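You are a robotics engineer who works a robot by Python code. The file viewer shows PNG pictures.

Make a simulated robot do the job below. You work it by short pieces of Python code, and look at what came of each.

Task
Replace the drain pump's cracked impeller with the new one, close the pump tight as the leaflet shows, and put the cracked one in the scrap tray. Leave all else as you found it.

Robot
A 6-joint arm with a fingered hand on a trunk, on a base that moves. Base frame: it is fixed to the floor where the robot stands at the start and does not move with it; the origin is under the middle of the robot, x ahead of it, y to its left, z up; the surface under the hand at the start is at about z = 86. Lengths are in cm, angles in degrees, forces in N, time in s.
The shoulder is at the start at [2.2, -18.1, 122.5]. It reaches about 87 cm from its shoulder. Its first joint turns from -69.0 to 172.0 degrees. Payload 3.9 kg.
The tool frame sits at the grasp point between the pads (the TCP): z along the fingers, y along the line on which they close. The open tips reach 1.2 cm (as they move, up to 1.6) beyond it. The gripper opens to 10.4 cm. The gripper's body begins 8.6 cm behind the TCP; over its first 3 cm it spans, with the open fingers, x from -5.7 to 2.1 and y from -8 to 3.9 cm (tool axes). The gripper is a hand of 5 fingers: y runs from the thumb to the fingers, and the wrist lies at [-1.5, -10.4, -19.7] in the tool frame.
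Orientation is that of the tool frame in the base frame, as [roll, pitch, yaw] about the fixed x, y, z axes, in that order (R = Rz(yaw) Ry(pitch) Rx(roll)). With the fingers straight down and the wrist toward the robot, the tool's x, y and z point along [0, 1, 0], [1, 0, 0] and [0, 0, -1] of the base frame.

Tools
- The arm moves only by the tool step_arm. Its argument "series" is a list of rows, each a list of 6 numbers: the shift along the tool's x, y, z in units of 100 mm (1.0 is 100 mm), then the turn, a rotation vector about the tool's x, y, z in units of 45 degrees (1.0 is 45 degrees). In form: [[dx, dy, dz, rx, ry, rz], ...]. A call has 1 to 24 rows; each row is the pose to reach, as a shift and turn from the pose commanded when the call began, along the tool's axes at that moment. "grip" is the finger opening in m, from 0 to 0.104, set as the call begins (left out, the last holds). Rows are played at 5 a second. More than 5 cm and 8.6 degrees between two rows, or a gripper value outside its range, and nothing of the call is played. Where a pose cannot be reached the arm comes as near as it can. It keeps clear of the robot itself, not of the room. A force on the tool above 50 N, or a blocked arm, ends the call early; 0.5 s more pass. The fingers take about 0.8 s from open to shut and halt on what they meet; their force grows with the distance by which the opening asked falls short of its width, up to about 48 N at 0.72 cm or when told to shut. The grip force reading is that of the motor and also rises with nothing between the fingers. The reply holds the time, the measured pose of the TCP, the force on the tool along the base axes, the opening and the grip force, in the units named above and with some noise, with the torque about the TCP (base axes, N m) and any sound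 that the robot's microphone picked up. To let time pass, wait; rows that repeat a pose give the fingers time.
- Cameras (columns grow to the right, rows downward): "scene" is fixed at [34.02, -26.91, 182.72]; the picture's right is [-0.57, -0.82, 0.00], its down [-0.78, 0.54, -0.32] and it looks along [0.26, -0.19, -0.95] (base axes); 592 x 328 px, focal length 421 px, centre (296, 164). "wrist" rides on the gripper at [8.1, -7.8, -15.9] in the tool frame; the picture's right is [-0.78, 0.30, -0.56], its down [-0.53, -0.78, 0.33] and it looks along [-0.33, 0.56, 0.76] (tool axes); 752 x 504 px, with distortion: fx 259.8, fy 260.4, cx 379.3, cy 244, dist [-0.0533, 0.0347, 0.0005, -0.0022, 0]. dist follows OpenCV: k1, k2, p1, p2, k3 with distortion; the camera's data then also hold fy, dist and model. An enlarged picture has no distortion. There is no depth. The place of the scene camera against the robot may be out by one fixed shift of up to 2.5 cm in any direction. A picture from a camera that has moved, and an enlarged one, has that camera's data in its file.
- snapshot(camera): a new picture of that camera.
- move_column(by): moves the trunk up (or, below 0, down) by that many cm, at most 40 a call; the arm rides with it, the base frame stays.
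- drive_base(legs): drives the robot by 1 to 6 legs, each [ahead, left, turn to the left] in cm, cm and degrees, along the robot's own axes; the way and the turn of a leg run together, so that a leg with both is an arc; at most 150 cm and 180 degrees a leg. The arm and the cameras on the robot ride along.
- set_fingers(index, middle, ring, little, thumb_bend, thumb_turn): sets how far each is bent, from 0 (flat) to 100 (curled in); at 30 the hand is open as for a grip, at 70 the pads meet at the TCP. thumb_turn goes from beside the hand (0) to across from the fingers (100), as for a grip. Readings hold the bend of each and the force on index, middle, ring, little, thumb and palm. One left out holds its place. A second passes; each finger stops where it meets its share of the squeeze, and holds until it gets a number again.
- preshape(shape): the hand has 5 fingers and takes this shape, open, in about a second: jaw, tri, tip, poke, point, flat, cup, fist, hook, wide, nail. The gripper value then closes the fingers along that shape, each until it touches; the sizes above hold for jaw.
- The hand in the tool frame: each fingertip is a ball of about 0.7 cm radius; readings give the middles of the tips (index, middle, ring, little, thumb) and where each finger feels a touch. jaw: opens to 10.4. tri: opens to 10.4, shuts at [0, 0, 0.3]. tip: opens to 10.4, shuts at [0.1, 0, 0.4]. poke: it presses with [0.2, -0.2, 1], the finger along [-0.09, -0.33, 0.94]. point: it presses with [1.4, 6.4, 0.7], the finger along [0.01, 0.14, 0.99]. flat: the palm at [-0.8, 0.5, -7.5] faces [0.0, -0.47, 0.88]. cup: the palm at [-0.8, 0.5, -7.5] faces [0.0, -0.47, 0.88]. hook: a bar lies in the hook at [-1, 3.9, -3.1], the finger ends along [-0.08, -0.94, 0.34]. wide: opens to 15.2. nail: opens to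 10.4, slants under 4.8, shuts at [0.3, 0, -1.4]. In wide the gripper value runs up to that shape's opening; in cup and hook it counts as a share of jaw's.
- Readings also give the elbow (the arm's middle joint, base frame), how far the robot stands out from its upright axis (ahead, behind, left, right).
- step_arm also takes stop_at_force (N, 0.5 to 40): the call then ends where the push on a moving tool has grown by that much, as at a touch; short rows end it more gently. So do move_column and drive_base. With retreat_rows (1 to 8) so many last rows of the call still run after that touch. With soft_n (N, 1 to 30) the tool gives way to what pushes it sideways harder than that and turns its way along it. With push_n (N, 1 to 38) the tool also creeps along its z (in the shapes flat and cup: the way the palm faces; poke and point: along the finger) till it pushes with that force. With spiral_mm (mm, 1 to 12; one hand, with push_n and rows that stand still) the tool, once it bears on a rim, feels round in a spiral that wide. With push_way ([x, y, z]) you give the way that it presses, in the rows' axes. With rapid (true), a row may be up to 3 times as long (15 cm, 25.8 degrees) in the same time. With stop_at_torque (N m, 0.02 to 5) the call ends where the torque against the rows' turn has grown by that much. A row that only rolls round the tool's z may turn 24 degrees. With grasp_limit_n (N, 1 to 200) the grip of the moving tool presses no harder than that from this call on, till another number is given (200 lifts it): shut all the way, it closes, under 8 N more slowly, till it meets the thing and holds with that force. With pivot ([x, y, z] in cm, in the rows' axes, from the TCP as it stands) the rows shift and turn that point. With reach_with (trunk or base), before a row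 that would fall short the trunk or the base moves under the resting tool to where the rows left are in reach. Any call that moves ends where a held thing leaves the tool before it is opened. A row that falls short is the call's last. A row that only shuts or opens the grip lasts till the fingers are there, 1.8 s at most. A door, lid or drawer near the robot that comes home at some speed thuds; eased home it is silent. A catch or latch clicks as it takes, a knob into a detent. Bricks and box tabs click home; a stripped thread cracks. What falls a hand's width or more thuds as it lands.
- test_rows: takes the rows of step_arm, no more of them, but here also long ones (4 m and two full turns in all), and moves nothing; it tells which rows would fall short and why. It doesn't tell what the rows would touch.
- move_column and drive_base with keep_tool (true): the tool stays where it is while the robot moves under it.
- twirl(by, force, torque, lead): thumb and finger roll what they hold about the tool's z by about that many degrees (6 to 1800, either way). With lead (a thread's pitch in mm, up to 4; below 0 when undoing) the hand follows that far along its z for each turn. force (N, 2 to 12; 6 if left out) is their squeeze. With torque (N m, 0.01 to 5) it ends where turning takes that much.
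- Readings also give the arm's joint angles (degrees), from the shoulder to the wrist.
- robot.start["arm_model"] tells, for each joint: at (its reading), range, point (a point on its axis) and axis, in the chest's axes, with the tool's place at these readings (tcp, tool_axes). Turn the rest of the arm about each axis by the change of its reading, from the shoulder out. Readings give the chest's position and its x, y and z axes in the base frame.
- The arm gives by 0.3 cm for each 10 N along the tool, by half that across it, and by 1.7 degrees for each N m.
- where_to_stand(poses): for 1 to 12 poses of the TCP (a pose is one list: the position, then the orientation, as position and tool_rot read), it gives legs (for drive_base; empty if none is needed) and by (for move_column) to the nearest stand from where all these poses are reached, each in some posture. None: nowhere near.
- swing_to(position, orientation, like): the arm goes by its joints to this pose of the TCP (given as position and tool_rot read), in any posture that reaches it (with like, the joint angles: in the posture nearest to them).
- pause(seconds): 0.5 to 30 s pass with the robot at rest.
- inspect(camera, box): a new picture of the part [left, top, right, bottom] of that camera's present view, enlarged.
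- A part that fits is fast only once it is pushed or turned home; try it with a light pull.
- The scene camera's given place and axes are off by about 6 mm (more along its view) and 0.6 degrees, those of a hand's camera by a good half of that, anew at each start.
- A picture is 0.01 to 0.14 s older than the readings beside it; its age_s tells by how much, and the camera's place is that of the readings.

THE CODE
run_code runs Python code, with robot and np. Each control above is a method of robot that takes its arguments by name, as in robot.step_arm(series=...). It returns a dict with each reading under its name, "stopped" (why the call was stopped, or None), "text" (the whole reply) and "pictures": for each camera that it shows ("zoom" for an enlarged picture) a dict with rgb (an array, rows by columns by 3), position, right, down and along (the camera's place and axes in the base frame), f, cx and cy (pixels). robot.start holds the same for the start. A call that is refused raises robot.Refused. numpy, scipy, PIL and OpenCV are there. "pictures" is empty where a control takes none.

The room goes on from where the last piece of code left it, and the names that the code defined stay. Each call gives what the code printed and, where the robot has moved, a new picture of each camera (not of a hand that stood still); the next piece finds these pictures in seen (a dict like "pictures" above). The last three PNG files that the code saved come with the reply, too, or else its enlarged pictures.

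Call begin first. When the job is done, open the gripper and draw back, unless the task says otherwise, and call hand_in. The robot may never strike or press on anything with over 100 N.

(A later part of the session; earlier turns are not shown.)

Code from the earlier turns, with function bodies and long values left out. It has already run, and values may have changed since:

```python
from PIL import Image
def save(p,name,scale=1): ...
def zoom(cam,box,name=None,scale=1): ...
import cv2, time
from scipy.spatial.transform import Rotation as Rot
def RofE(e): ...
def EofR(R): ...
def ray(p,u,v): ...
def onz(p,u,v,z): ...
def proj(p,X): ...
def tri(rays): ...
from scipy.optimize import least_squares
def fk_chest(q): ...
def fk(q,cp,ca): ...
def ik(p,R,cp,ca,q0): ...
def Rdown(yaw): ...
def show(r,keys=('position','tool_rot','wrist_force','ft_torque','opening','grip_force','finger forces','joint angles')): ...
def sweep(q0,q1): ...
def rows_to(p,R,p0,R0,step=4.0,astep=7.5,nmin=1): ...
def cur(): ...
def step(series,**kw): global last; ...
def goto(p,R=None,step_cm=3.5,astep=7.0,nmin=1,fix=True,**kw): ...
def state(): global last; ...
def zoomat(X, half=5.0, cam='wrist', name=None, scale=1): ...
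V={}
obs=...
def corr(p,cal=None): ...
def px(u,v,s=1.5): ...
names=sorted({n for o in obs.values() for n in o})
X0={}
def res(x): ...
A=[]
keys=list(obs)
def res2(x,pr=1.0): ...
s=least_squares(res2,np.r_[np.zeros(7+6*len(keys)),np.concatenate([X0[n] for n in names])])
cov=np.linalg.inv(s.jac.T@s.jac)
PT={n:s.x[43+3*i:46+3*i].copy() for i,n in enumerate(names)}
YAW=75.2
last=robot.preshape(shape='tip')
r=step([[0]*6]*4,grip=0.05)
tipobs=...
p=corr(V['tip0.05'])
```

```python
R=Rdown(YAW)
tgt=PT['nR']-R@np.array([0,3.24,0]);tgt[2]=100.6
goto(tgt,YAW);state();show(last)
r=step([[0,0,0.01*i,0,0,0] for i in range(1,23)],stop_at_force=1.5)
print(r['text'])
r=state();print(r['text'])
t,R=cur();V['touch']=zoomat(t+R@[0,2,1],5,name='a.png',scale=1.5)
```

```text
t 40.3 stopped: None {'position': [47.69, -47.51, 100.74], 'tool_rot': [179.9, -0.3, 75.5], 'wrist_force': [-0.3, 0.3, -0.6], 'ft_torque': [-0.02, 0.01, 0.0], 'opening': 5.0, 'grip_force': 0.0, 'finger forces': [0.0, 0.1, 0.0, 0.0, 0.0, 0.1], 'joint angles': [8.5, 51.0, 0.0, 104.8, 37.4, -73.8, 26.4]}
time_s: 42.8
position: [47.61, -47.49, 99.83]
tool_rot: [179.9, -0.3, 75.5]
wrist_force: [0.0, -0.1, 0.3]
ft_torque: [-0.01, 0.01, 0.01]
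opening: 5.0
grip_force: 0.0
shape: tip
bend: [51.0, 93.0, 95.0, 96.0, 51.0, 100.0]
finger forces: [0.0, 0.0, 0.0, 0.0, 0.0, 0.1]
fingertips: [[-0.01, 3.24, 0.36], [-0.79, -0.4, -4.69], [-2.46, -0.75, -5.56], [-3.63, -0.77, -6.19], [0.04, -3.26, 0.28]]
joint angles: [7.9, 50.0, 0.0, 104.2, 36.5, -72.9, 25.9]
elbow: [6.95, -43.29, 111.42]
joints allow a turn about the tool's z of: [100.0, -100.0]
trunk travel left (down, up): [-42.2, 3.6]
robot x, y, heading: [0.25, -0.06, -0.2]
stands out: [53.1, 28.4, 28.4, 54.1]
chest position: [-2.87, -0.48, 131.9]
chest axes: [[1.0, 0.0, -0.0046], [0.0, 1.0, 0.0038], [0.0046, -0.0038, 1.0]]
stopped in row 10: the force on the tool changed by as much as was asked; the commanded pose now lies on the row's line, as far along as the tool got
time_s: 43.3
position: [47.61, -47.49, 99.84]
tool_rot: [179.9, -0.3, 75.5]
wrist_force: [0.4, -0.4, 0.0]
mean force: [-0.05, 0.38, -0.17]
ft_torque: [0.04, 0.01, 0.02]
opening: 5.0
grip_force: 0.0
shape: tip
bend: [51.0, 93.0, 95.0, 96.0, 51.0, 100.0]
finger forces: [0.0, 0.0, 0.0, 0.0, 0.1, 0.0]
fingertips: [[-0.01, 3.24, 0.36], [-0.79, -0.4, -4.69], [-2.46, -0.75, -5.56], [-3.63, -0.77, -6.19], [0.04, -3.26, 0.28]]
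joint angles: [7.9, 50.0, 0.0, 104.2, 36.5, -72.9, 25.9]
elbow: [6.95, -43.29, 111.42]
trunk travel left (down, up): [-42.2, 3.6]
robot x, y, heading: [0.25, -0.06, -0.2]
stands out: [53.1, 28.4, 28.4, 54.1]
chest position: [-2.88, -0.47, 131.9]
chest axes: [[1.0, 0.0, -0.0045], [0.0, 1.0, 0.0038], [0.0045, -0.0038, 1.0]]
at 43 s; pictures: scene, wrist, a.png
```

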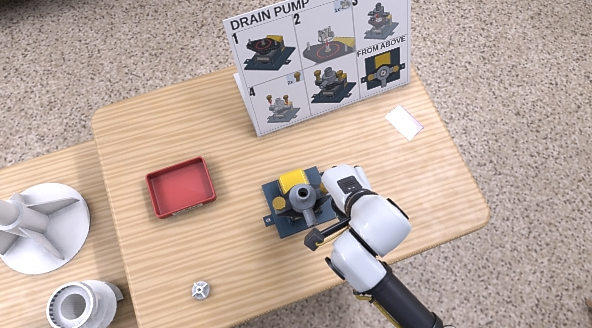

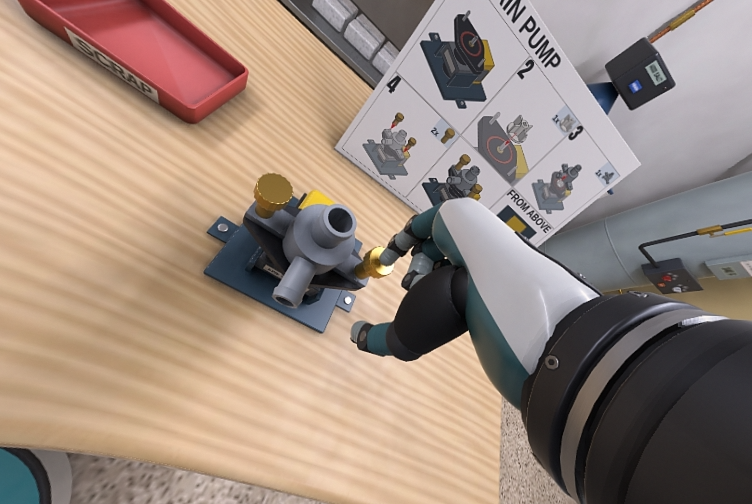

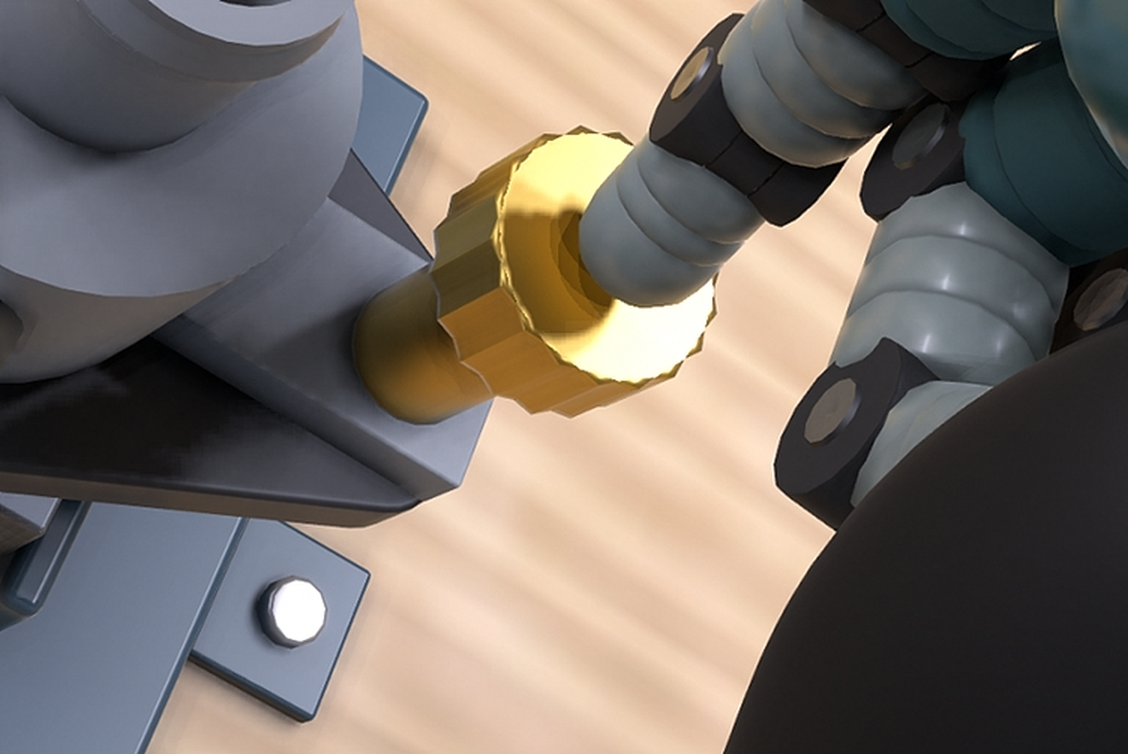

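```python
for i in range(12):
    r=step([[0,0,0.01,0,0,0]]*4)
    print(r['position'],r.get('mean force'),r['finger forces'],r['fingertips'][0])
    if r['finger forces'][0]>2.5 or r['mean force'][2]>3: break
print(r['text'])
t,R=cur();V['touch']=zoomat(t+R@[0,2,1],5,name='a.png',scale=1.5)
```

```text
[47.61, -47.44, 99.86] [0.26, 0.54, 1.71] [3.7, 0.1, 0.0, 0.1, 0.0, 0.0] [-0.03, 3.18, 0.48]
time_s: 45.0
position: [47.61, -47.44, 99.86]
tool_rot: [179.6, -0.2, 75.6]
wrist_force: [0.9, 1.2, 4.4]
mean force: [0.26, 0.54, 1.71]
ft_torque: [-0.03, -0.16, 0.04]
opening: 4.85
grip_force: 0.1
shape: tip
bend: [50.0, 93.0, 95.0, 96.0, 51.0, 100.0]
finger forces: [3.7, 0.1, 0.0, 0.1, 0.0, 0.0]
fingertips: [[-0.03, 3.18, 0.48], [-0.79, -0.4, -4.69], [-2.46, -0.75, -5.56], [-3.63, -0.77, -6.19], [0.04, -3.26, 0.28]]
touch: [[0.31, 3.47, 1.26], -, -, -, -]
joint angles: [7.4, 50.5, 0.0, 104.3, 36.8, -72.1, 26.1]
elbow: [7.0, -43.72, 111.33]
joints allow a turn about the tool's z of: [100.0, -100.0]
trunk travel left (down, up): [-42.2, 3.6]
robot x, y, heading: [0.25, -0.06, -0.2]
stands out: [52.9, 28.4, 28.4, 54.1]
chest position: [-2.86, -0.44, 131.82]
chest axes: [[1.0, 0.0001, -0.0041], [-0.0001, 1.0, 0.0031], [0.0041, -0.0031, 1.0]]
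at 45 s; pictures: scene, wrist, a.png
```

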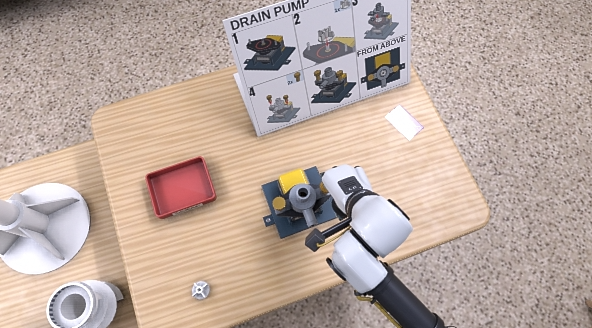

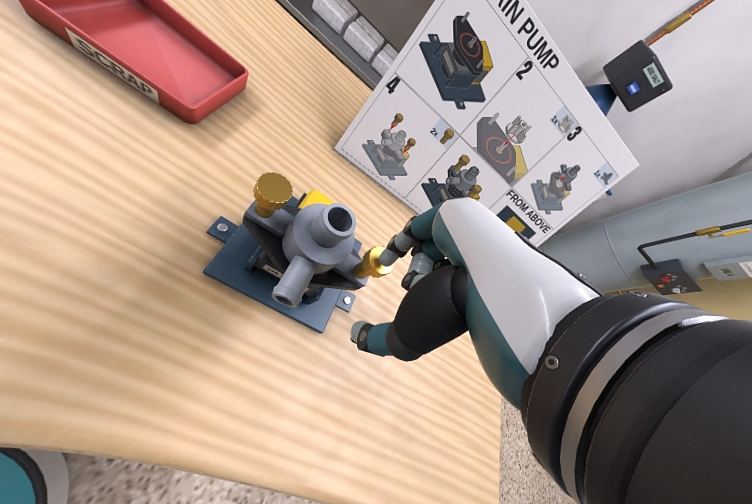

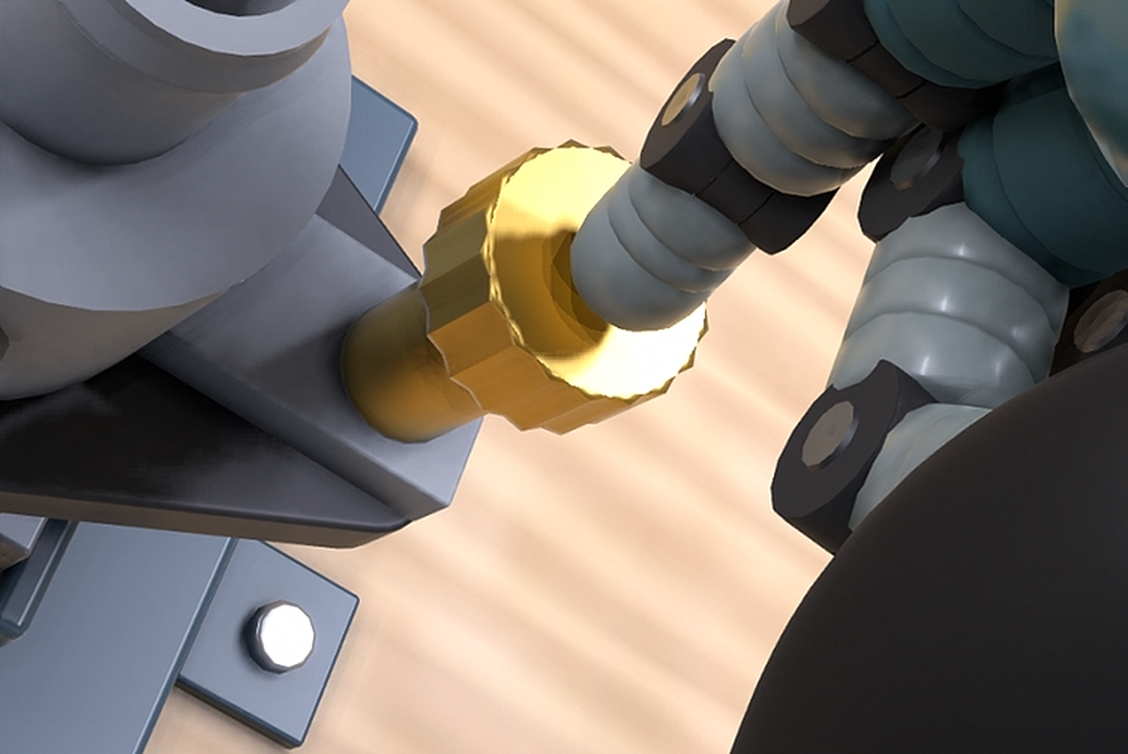

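```python
t,R=cur();goto(t+[0,0,2.0],YAW)
obs['touch']=dict(nR=(596,271),BR=(417,119))
obs['tip0.05']=dict(nR=(280,469),BR=(262,243))
keys=list(obs);nv=len(keys)
def res3(x):
    P=x[7+6*nv:].reshape(-1,3)
    o=[(P[names.index('nR')][2]-98.65)/0.07]
    for k,tp,uv in tipobs:
        t,R=V[k]['tool'];o+=list((proj(corr(V[k],x[:6]),t+R@tp)-px(*uv))/8)
    return np.r_[res2(x),o]
s=least_squares(res3,np.r_[np.zeros(7+6*nv),np.concatenate([X0[n] for n in names])])
print(s.x[:7],np.sqrt(np.mean(s.fun**2)),s.fun[-7:])
cov=np.linalg.inv(s.jac.T@s.jac);print(np.sqrt(np.diag(cov))[:6])
print(s.x[7:7+6*nv].reshape(-1,6))
CAL=s.x[:6].copy();PT={n:s.x[7+6*nv+3*i:10+6*nv+3*i].copy() for i,n in enumerate(names)}
for n in PT:print(n,PT[n])
from PIL import ImageDraw
def circ(c,r,n=48):
    a=np.linspace(0,2*np.pi,n+1);return np.array(c)+np.c_[r*np.cos(a),r*np.sin(a),0*a]
def overlay(p,curves,name,scale=1.5,pts=(),raw=False):
    q=p if raw else corr(p)
    im=Image.fromarray(p['rgb']);im=im.resize((int(im.width*scale),int(im.height*scale)),Image.LANCZOS);d=ImageDraw.Draw(im)
    cols=['red','lime','cyan','magenta','blue','orange','white']
    for i,c in enumerate(curves):
        d.line([tuple((proj(q,X)+.5)*scale-.5) for X in c],fill=cols[i%7],width=1)
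    for X in pts:
        u,v=(proj(q,X)+.5)*scale-.5;d.line([(u-5,v),(u+5,v)],fill='red');d.line([(u,v-5),(u,v+5)],fill='red')
    im.save(name)
n=PT['nR'];i_=PT['inl']
cv=[circ(n,1.33),circ(n-[0,0,1.1],1.33),circ(n-[0,0,3.2],0.8),circ(i_,1.0),circ(i_,1.35),circ(i_-[0,0,2.3],2.8),circ(i_-[0,0,5.3],2.8)]
overlay(V['touch'],cv,'a.png');overlay(V['b'],cv,'b.png');overlay(V['e'],cv,'c.png')
```

```text
[-0.03 -0.03 -0.94 -0.   -0.15  0.01 -0.  ] 0.49716379170099023 [-0.45 -0.37 -0.48 -0.23  0.36 -0.33  0.1 ]
[0.07 0.08 0.15 0.2  0.14 0.22]
[[ 0.01  0.02  0.04  0.07  0.07  0.  ]
 [-0.1   0.01  0.03 -0.   -0.06  0.15]
 [ 0.05 -0.   -0.03  0.02 -0.05  0.05]
 [ 0.01  0.03 -0.02 -0.   -0.02 -0.12]
 [ 0.01 -0.02 -0.01  0.06 -0.01 -0.04]
 [-0.05  0.02 -0.04 -0.11 -0.08  0.03]
 [ 0.07 -0.05  0.01 -0.03  0.08 -0.05]
 [ 0.04 -0.01  0.01 -0.01  0.1  -0.03]]
BL [ 62.13 -38.75  86.71]
BR [ 58.57 -52.17  86.72]
FL [ 49.22 -35.3   86.7 ]
FR [ 45.68 -48.74  86.71]
bL [ 54.31 -35.35  86.81]
inl [ 52.21 -43.3  100.04]
nL [ 53.55 -38.27  98.63]
nR [ 50.86 -48.35  98.62]
tB [ 55.69 -34.72  86.4 ]
tF [ 53.44 -34.12  86.39]
at 46 s; pictures: scene, wrist, a.png, b.png, c.png
```

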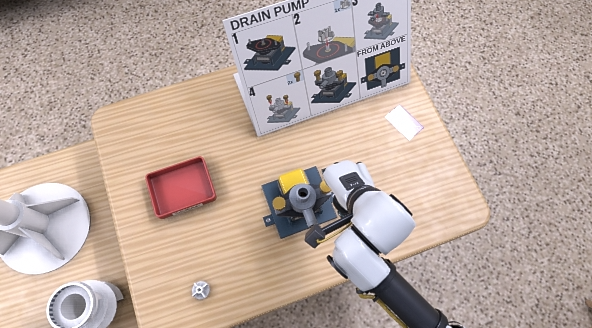

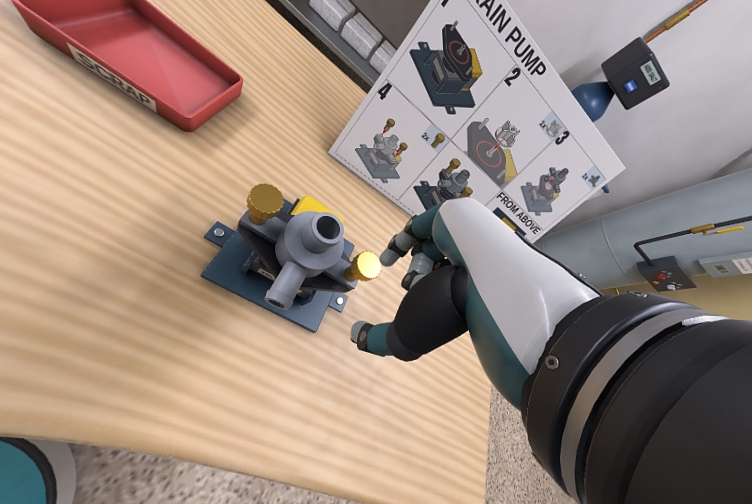

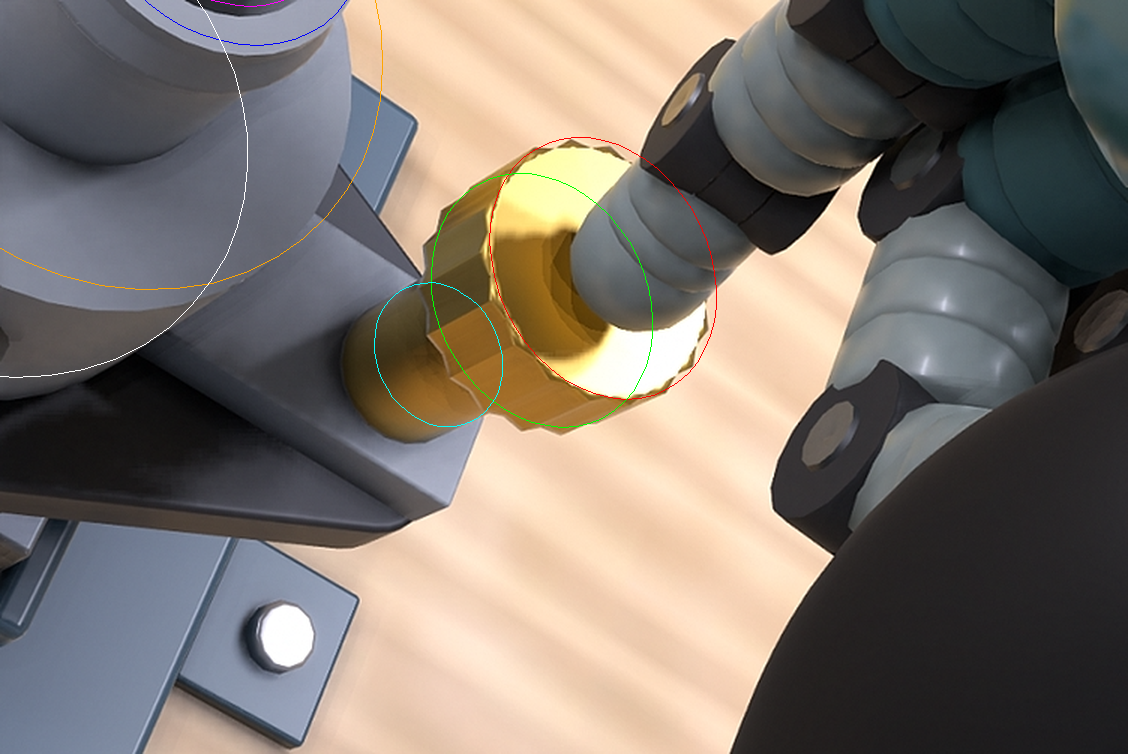

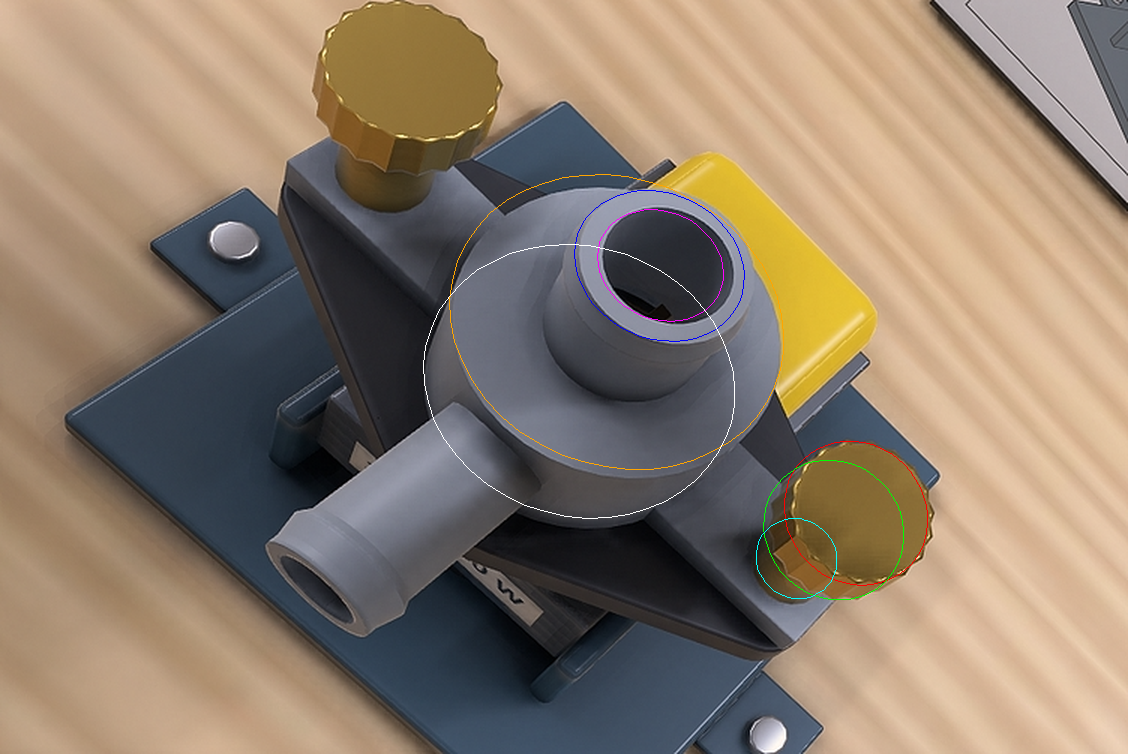

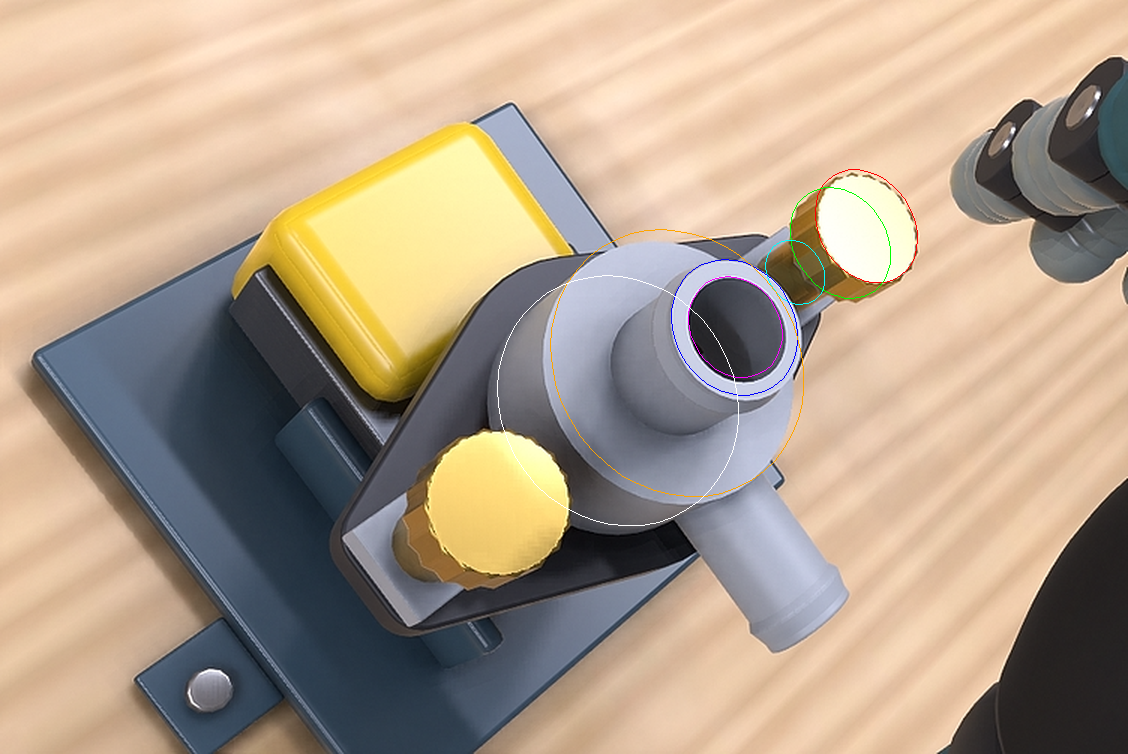

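```python
def settle(p,R,tol=0.06,n=2):
    # go to a pose in free air and trim the remaining error
    goto(p,R);state()
    R=Rdown(R) if np.isscalar(R) else R
    for i in range(n):
        t,R0=cur()
        if np.linalg.norm(t-p)<tol and np.linalg.norm(Rot.from_matrix(R0.T@R).as_rotvec(degrees=True))<0.3: break
        rows=rows_to(p,R,t,R0);step(rows+[rows[-1]]*2)
    return last
n=PT['nR']
step([[0]*6],grip=0.042)
settle(np.r_[n[:2],101.8],YAW);show(last)
goto(np.r_[n[:2],98.4],YAW,step_cm=0.8,stop_at_force=4);settle(np.r_[n[:2],98.4],YAW);show(last)
t,R=cur();z=zoomat(t,5);V['g1']=z
overlay(z,[circ(n,1.33),circ(n-[0,0,1.2],1.33),circ(n-[0,0,3.6],0.8)],'a.png',pts=[t+R@np.array(f) for f in (last['fingertips'][0],last['fingertips'][4])])
```

```text
t 49.9 stopped: None {'position': [50.72, -48.51, 101.92], 'tool_rot': [179.9, 0.1, 75.1], 'wrist_force': [0.2, 0.1, -0.5], 'ft_torque': [0.03, 0.02, 0.01], 'opening': 4.1, 'grip_force': 0.1, 'finger forces': [0.0, 0.0, 0.0, 0.0, 0.0, 0.0], 'joint angles': [18.9, 44.2, 0.0, 97.1, 33.6, -78.5, 18.8]}
t 54.4 stopped: None {'position': [50.86, -48.37, 98.39], 'tool_rot': [180.0, 0.0, 75.0], 'wrist_force': [-0.6, 0.1, -0.7], 'ft_torque': [-0.03, -0.05, 0.01], 'opening': 4.1, 'grip_force': 0.0, 'finger forces': [0.0, 0.1, 0.0, 0.0, 0.0, 0.1], 'joint angles': [16.9, 41.8, 0.0, 94.3, 31.5, -74.5, 17.5]}
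at 54 s; pictures: scene, wrist, a.png
```

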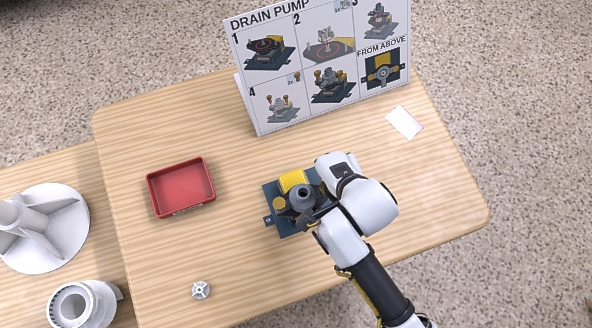

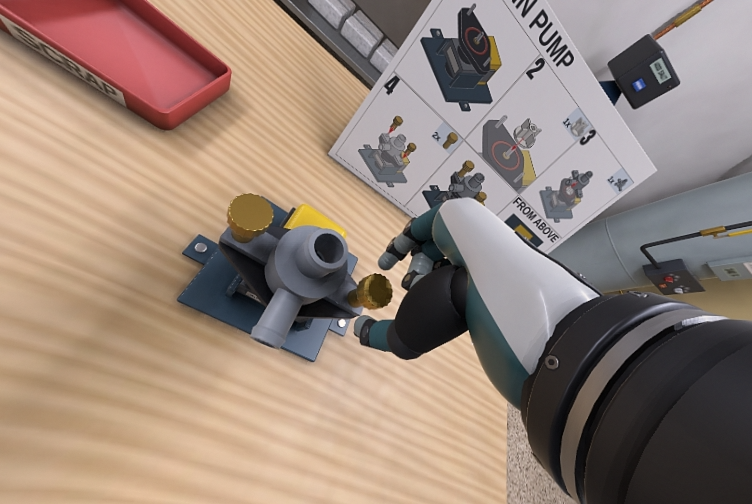

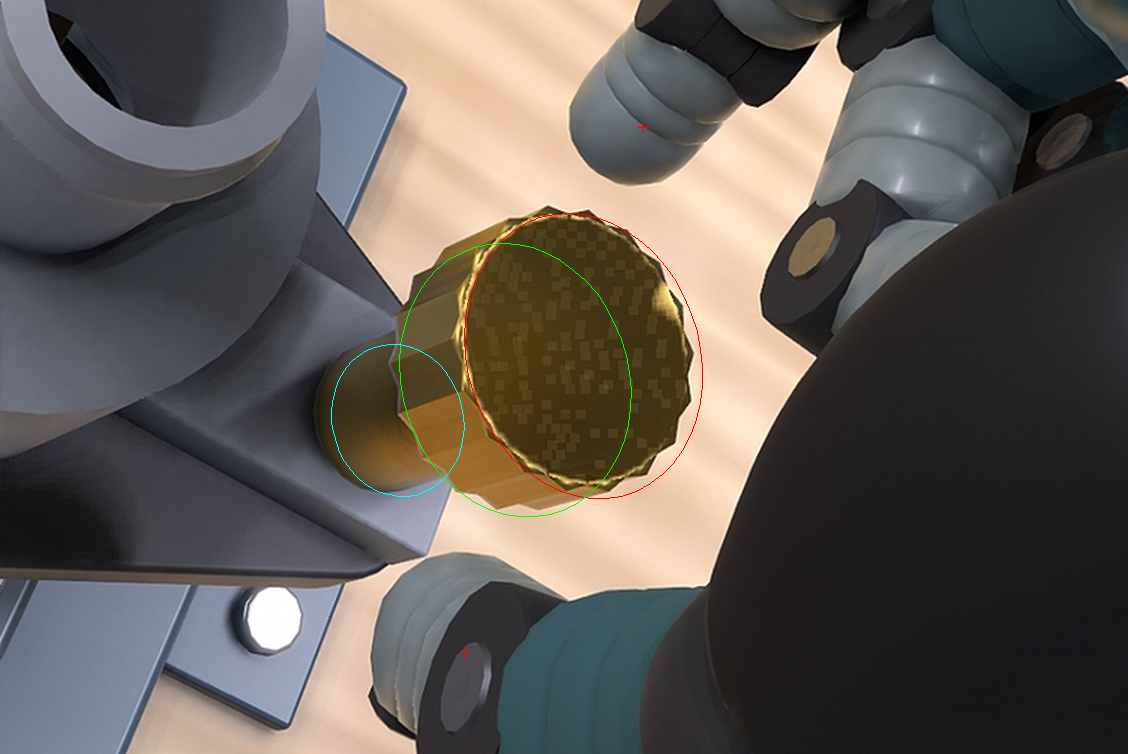

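```python
last=robot.twirl(by=-360,force=8,lead=-1.0);print(last['text'])
state()
t,R=cur();z=zoomat(t,5);V['g2']=z
overlay(z,[circ(n,1.33),circ(n-[0,0,1.2],1.33),circ(n-[0,0,3.6],0.8)],'a.png',pts=[t+R@np.array(f) for f in (last['fingertips'][0],last['fingertips'][4])])
```

```text
time_s: 98.7
position: [50.74, -48.3, 98.59]
tool_rot: [179.7, -0.2, 135.0]
wrist_force: [1.0, 0.8, 0.5]
mean force: [-0.02, 0.35, 0.1]
ft_torque: [0.03, 0.0, -0.01]
opening: 3.08
grip_force: 0.0
shape: tip
bend: [57.0, 94.0, 95.0, 96.0, 58.0, 100.0]
finger forces: [0.1, 0.1, 0.0, 0.0, 0.0, 0.0]
fingertips: [[-0.03, 2.28, 0.32], [-0.85, -0.36, -4.8], [-2.46, -0.73, -5.61], [-3.59, -0.92, -6.17], [-0.04, -2.44, 0.3]]
joint angles: [34.8, 44.9, 0.0, 69.0, 69.5, -88.4, -55.6]
elbow: [16.8, -41.56, 114.53]
trunk travel left (down, up): [-42.2, 3.6]
robot x, y, heading: [0.25, -0.06, -0.2]
stands out: [56.9, 28.4, 28.4, 62.2]
chest position: [-2.68, -0.54, 131.94]
chest axes: [[1.0, 0.0, -0.0051], [0.0, 1.0, 0.004], [0.0051, -0.004, 1.0]]
fingers rolled: -360.0
strokes: 4
at 99 s; pictures: scene, wrist, a.png
```

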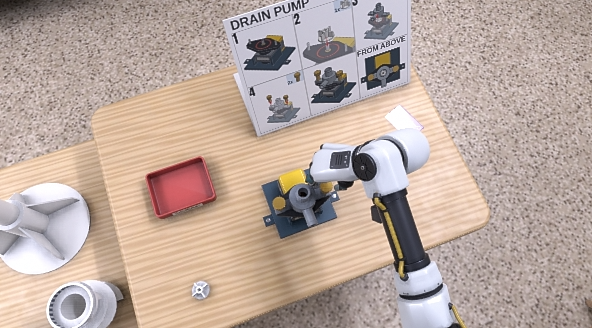

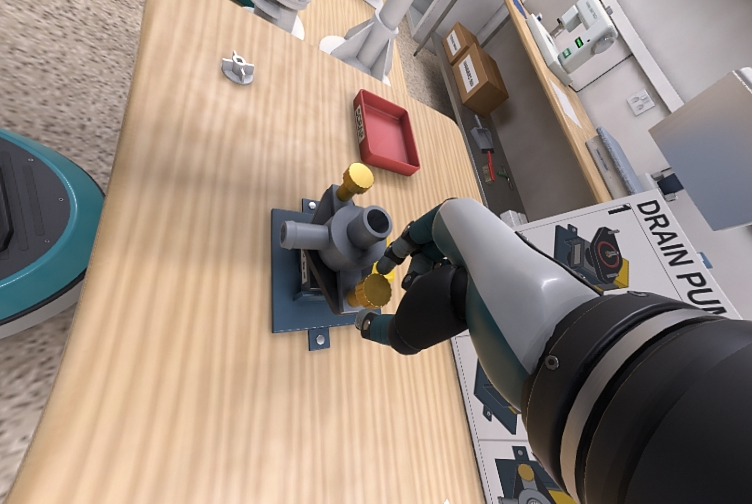

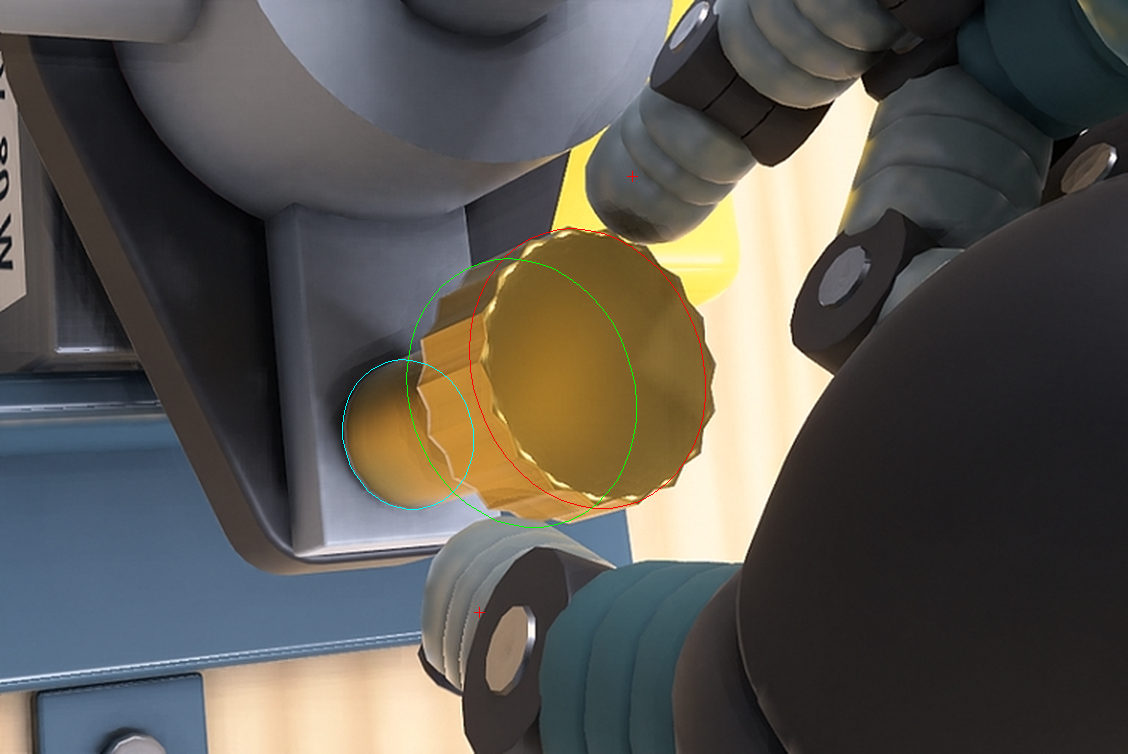

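```python
step([[0]*6]*2,grip=0.04)
settle(np.r_[n[:2],98.4],YAW);show(last)
t,R=cur();z=zoomat(t,5);V['g3']=z
overlay(z,[circ(n,1.33),circ(n-[0,0,1.2],1.33),circ(n-[0,0,3.6],0.8)],'a.png')
```

```text
t 102.7 stopped: None {'position': [50.86, -48.35, 98.42], 'tool_rot': [-180.0, 0.1, 75.4], 'wrist_force': [-0.3, 0.2, 0.3], 'ft_torque': [-0.02, 0.03, 0.02], 'opening': 3.73, 'grip_force': 0.0, 'finger forces': [0.1, 0.0, 0.0, 0.1, 0.0, 0.0], 'joint angles': [17.0, 41.8, 0.0, 94.2, 31.7, -74.4, 17.0]}
at 103 s; pictures: scene, wrist, a.png
```

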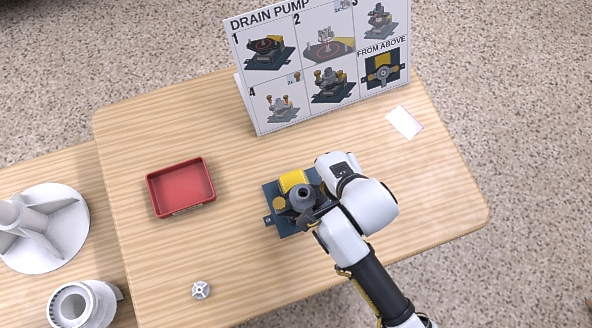

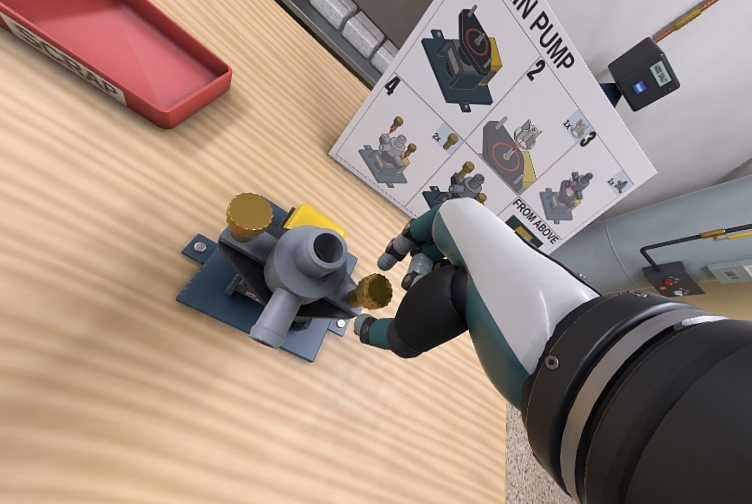

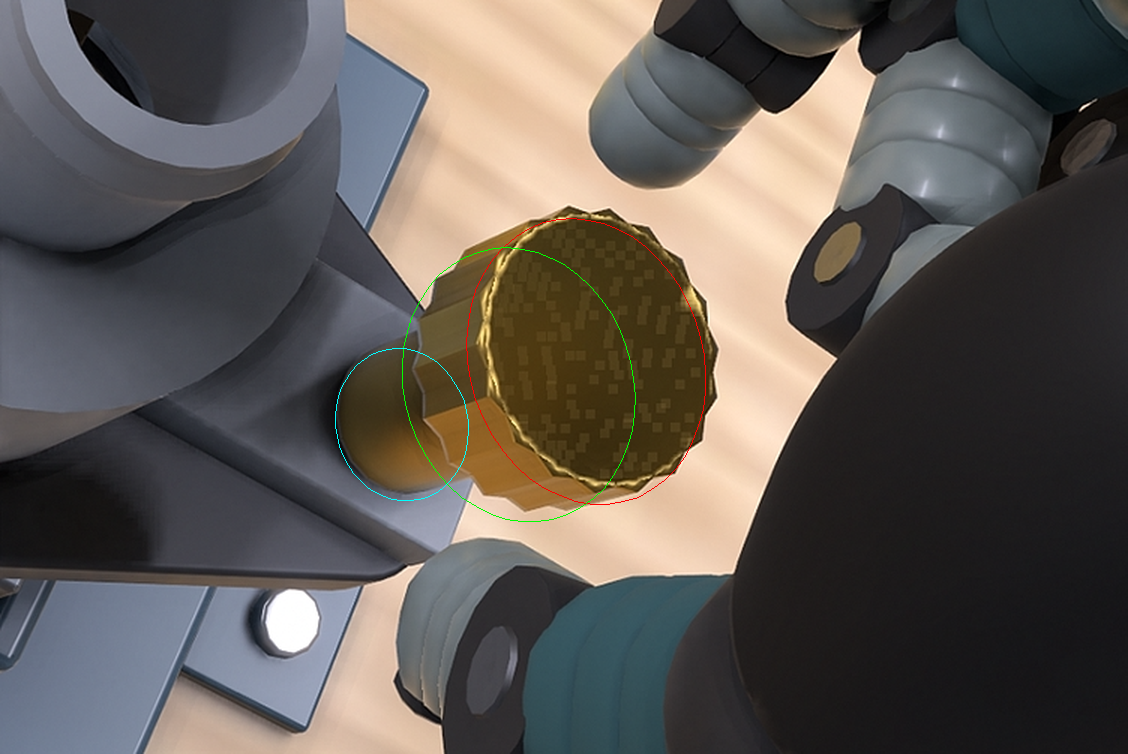

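```python
def camtool(p,tool):
    t,R=tool;C=np.array([p['right'],p['down'],p['along']]).T
    return R.T@(p['position']-t),Rot.from_matrix(R.T@C).as_rotvec(degrees=True)
for k in ('tip0.05','tip0.028','tip0','touch','g1','g2','g3'):
    print(k,*camtool(V[k],V[k]['tool']),V[k]['cx'],V[k]['cy'],V[k]['f'],V[k]['tool'][0])
for i in range(5):
    r=state();p=robot.snapshot(camera='wrist')['pictures']['wrist'];print(r['position'],r['tool_rot'],p['position'],*camtool(p,cur()))
r=step([[0]*6]);print(r['position'],r['tool_rot'],*camtool(r['pictures']['wrist'],cur()))
```

```text
tip0.05 [  8.13  -7.79 -15.76] [-38.52  38.54 143.6 ] 385.2 31.7 1178.0 [ 50.91 -48.33 106.16]
tip0.028 [  8.13  -7.79 -15.76] [-38.52  38.55 143.6 ] 385.2 31.7 1178.0 [ 50.91 -48.33 106.16]
tip0 [  8.13  -7.79 -15.76] [-38.52  38.54 143.6 ] 385.2 31.7 1178.0 [ 50.91 -48.33 106.16]
touch [  8.07  -7.85 -15.78] [-38.36  38.54 143.71] 383.0 84.9 1566.9 [ 47.61 -47.44  99.86]
g1 [  8.18  -7.77 -15.86] [-38.37  38.54 143.54] 387.4 -21.6 1423.7 [ 50.86 -48.37  98.39]
g2 [  7.85  -7.7  -15.82] [-38.57  38.47 143.6 ] 409.3 -4.1 1403.6 [ 50.74 -48.3   98.59]
g3 [  8.05  -7.66 -15.93] [-38.53  38.52 143.47] 404.3 -21.6 1423.7 [ 50.86 -48.35  98.42]
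[50.87, -48.34, 98.43] [-180.0, 0.1, 75.4] [ 45.48 -38.59 114.34] [  8.05  -7.67 -15.92] [-38.51  38.54 143.44]
[50.86, -48.34, 98.43] [-180.0, 0.1, 75.4] [ 45.48 -38.6  114.34] [  8.04  -7.66 -15.92] [-38.51  38.54 143.44]
[50.86, -48.34, 98.43] [-180.0, 0.1, 75.4] [ 45.47 -38.6  114.34] [  8.04  -7.67 -15.92] [-38.52  38.53 143.44]
[50.86, -48.35, 98.43] [-180.0, 0.1, 75.4] [ 45.47 -38.6  114.34] [  8.05  -7.67 -15.92] [-38.53  38.53 143.44]
[50.86, -48.34, 98.43] [-180.0, 0.1, 75.4] [ 45.47 -38.6  114.34] [  8.04  -7.67 -15.92] [-38.52  38.53 143.44]
Traceback (most recent call last):
  File "code24", line 8, in <module>
    r=step([[0]*6]);print(r['position'],r['tool_rot'],*camtool(r['pictures']['wrist'],cur()))
                                                               ~~~~~~~~~~~~~^^^^^^^^^
KeyError: 'wrist'
at 106 s; pictures: scene, wrist
```

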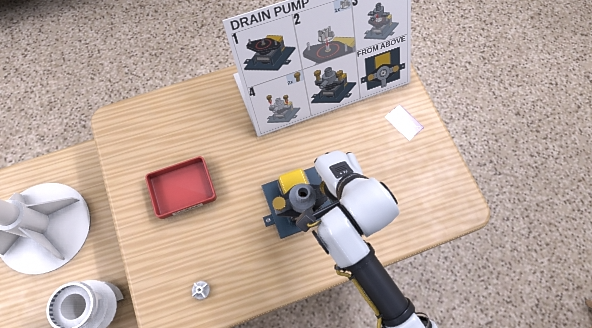

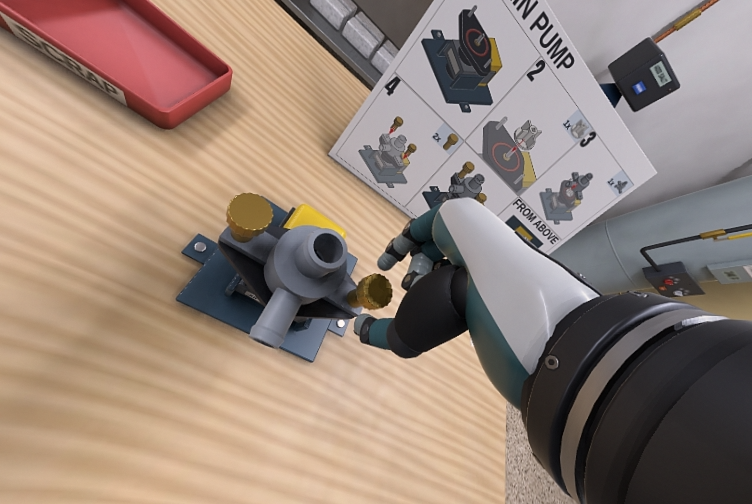

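```python
HE_t=np.mean([camtool(V[k],V[k]['tool'])[0] for k in ('a','b','c','d','e','f','tip0','touch','g1','g2','g3')],0)
HE_R=Rot.from_rotvec(np.mean([camtool(V[k],V[k]['tool'])[1] for k in ('tip0','touch','g1','g2','g3')],0),degrees=True).as_matrix()
print(HE_t)
def fromtool(p,tool=None):
    t,R=p['tool'] if tool is None else tool
    q=dict(p);q['position']=t+R@HE_t;q['right'],q['down'],q['along']=(R@HE_R).T
    return q
def blend(p,w=0.6):
    a=fromtool(p);q=dict(p)
    for k in('position','right','down','along'): q[k]=w*a[k]+(1-w)*np.array(p[k])
    return q
def look(X,half=5.0,name=None,scale=1.5):
    state();return blend(zoomat(X,half,name=name,scale=scale))
def nutcv(n): return [circ(n,1.3),circ(n-[0,0,1.2],1.3),circ(n-[0,0,3.6],0.8)]
goto(np.r_[n[:2],98.5],30);settle(np.r_[n[:2],98.5],30);show(last)
t0=time.time()
last=robot.twirl(by=-900,force=7,lead=-1.0);print(last['text'],time.time()-t0)
z=look(cur()[0],5);overlay(z,nutcv(n+[0,0,0.35]),'a.png')
```

```text
[  8.1   -7.75 -15.84]
t 109.8 stopped: None {'position': [50.93, -48.41, 98.51], 'tool_rot': [-180.0, 0.0, 29.6], 'wrist_force': [0.2, 0.0, 0.3], 'ft_torque': [-0.04, 0.0, 0.01], 'opening': 3.73, 'grip_force': 0.1, 'finger forces': [0.0, 0.0, 0.1, 0.0, 0.1, 0.0], 'joint angles': [26.0, 25.5, 0.0, 86.7, -6.3, -91.2, 52.1]}
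time_s: 179.5
position: [50.83, -48.21, 98.9]
tool_rot: [179.4, -0.3, 138.8]
wrist_force: [0.0, -0.3, -0.3]
mean force: [-0.11, 0.09, -0.31]
ft_torque: [0.0, 0.02, 0.02]
opening: 2.91
grip_force: 0.1
shape: tip
bend: [58.0, 94.0, 95.0, 96.0, 58.0, 100.0]
finger forces: [0.1, 0.1, 0.0, 0.0, 0.0, 0.0]
fingertips: [[-0.07, 2.25, 0.37], [-0.77, -0.43, -4.73], [-2.45, -0.68, -5.51], [-3.79, -0.81, -6.24], [0.05, -2.27, 0.37]]
joint angles: [37.0, 44.3, 0.0, 66.4, 70.0, -91.2, -59.9]
elbow: [17.69, -41.27, 114.68]
trunk travel left (down, up): [-42.2, 3.6]
robot x, y, heading: [0.25, -0.06, -0.2]
stands out: [57.0, 28.4, 28.4, 62.6]
chest position: [-2.84, -0.46, 131.82]
chest axes: [[1.0, 0.0, -0.0052], [0.0, 1.0, 0.004], [0.0052, -0.004, 1.0]]
fingers rolled: -590.0
strokes: 7 90.12634539604187
at 180 s; pictures: scene, wrist, a.png
```

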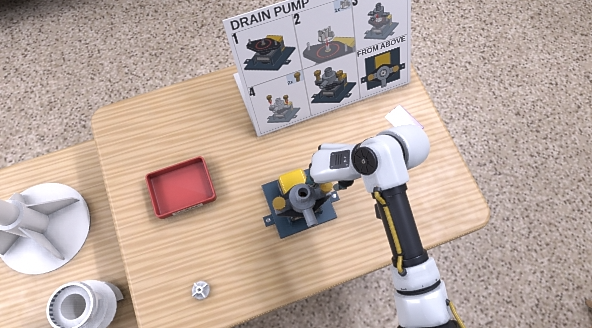

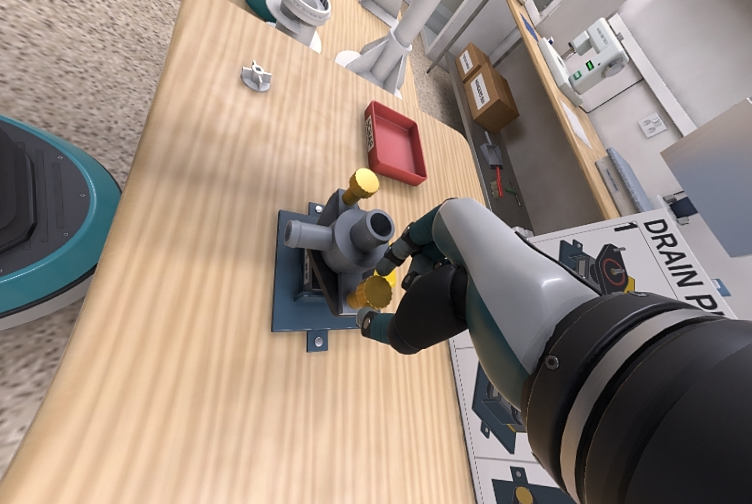

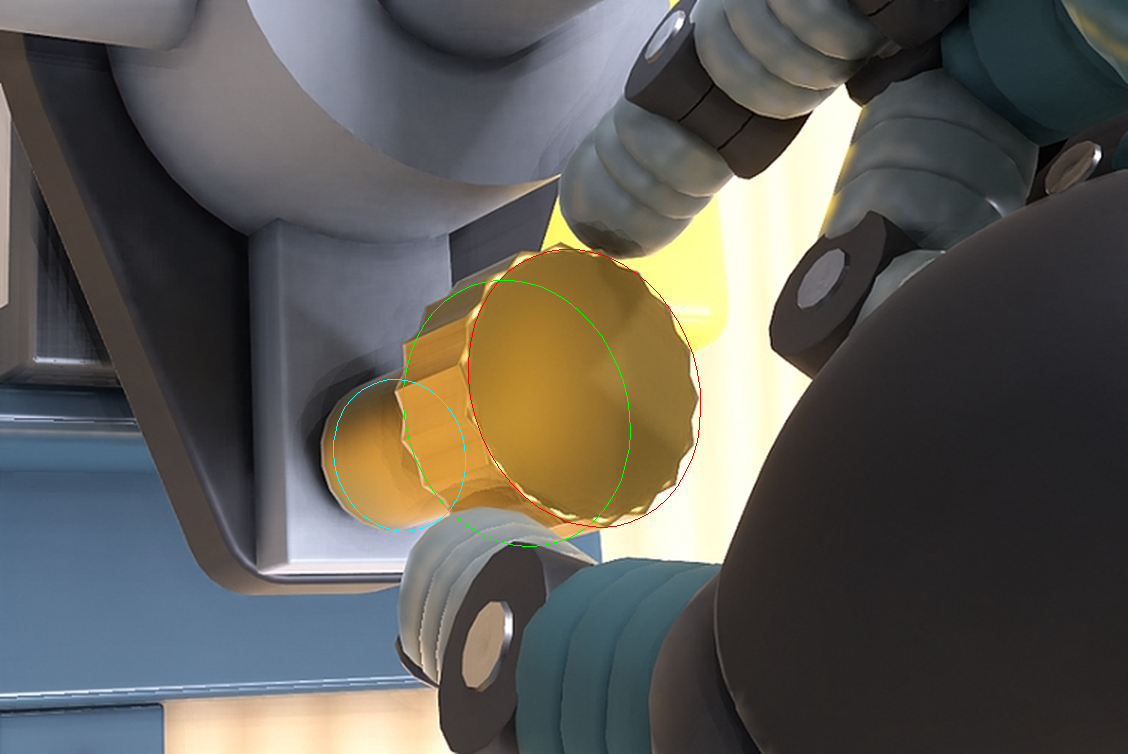

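```python
def brief(r):
    ls=r['text'].split('\n')
    skip=('bend','elbow','trunk','robot x','stands','chest','shape','joints allow')
    print(' | '.join(l for l in ls if not l.startswith(skip)))
step([[0]*6]*2,grip=0.038)
goto(np.r_[n[:2],98.7],50);settle(np.r_[n[:2],98.7],50)
last=robot.twirl(by=-720,force=7,lead=-1.2);brief(last)
z=look(cur()[0],5);overlay(z,nutcv(n+[0,0,0.55]),'a.png')
```

```text
time_s: 253.9 | position: [50.83, -48.27, 99.6] | tool_rot: [179.5, -0.5, 139.9] | wrist_force: [-0.3, -0.6, -0.5] | ft_torque: [0.0, 0.0, 0.0] | opening: 2.16 | grip_force: 7.1 | finger forces: [6.3, 0.0, 0.0, 0.0, 6.3, 0.0] | fingertips: [[0.13, 1.74, 0.44], [-0.8, -0.25, -5.88], [-2.48, -0.55, -6.49], [-3.65, -0.59, -7.1], [-0.14, -1.91, 0.29]] | touch: [[0.17, 1.19, 0.41], -, -, -, [-0.09, -1.41, 0.27]] | joint angles: [38.4, 44.1, 0.0, 65.8, 69.7, -92.7, -60.6] | fingers rolled: -570.0 | strokes: 7 | stopped: it has come off its thread and is still held
at 254 s; pictures: scene, wrist, a.png
```

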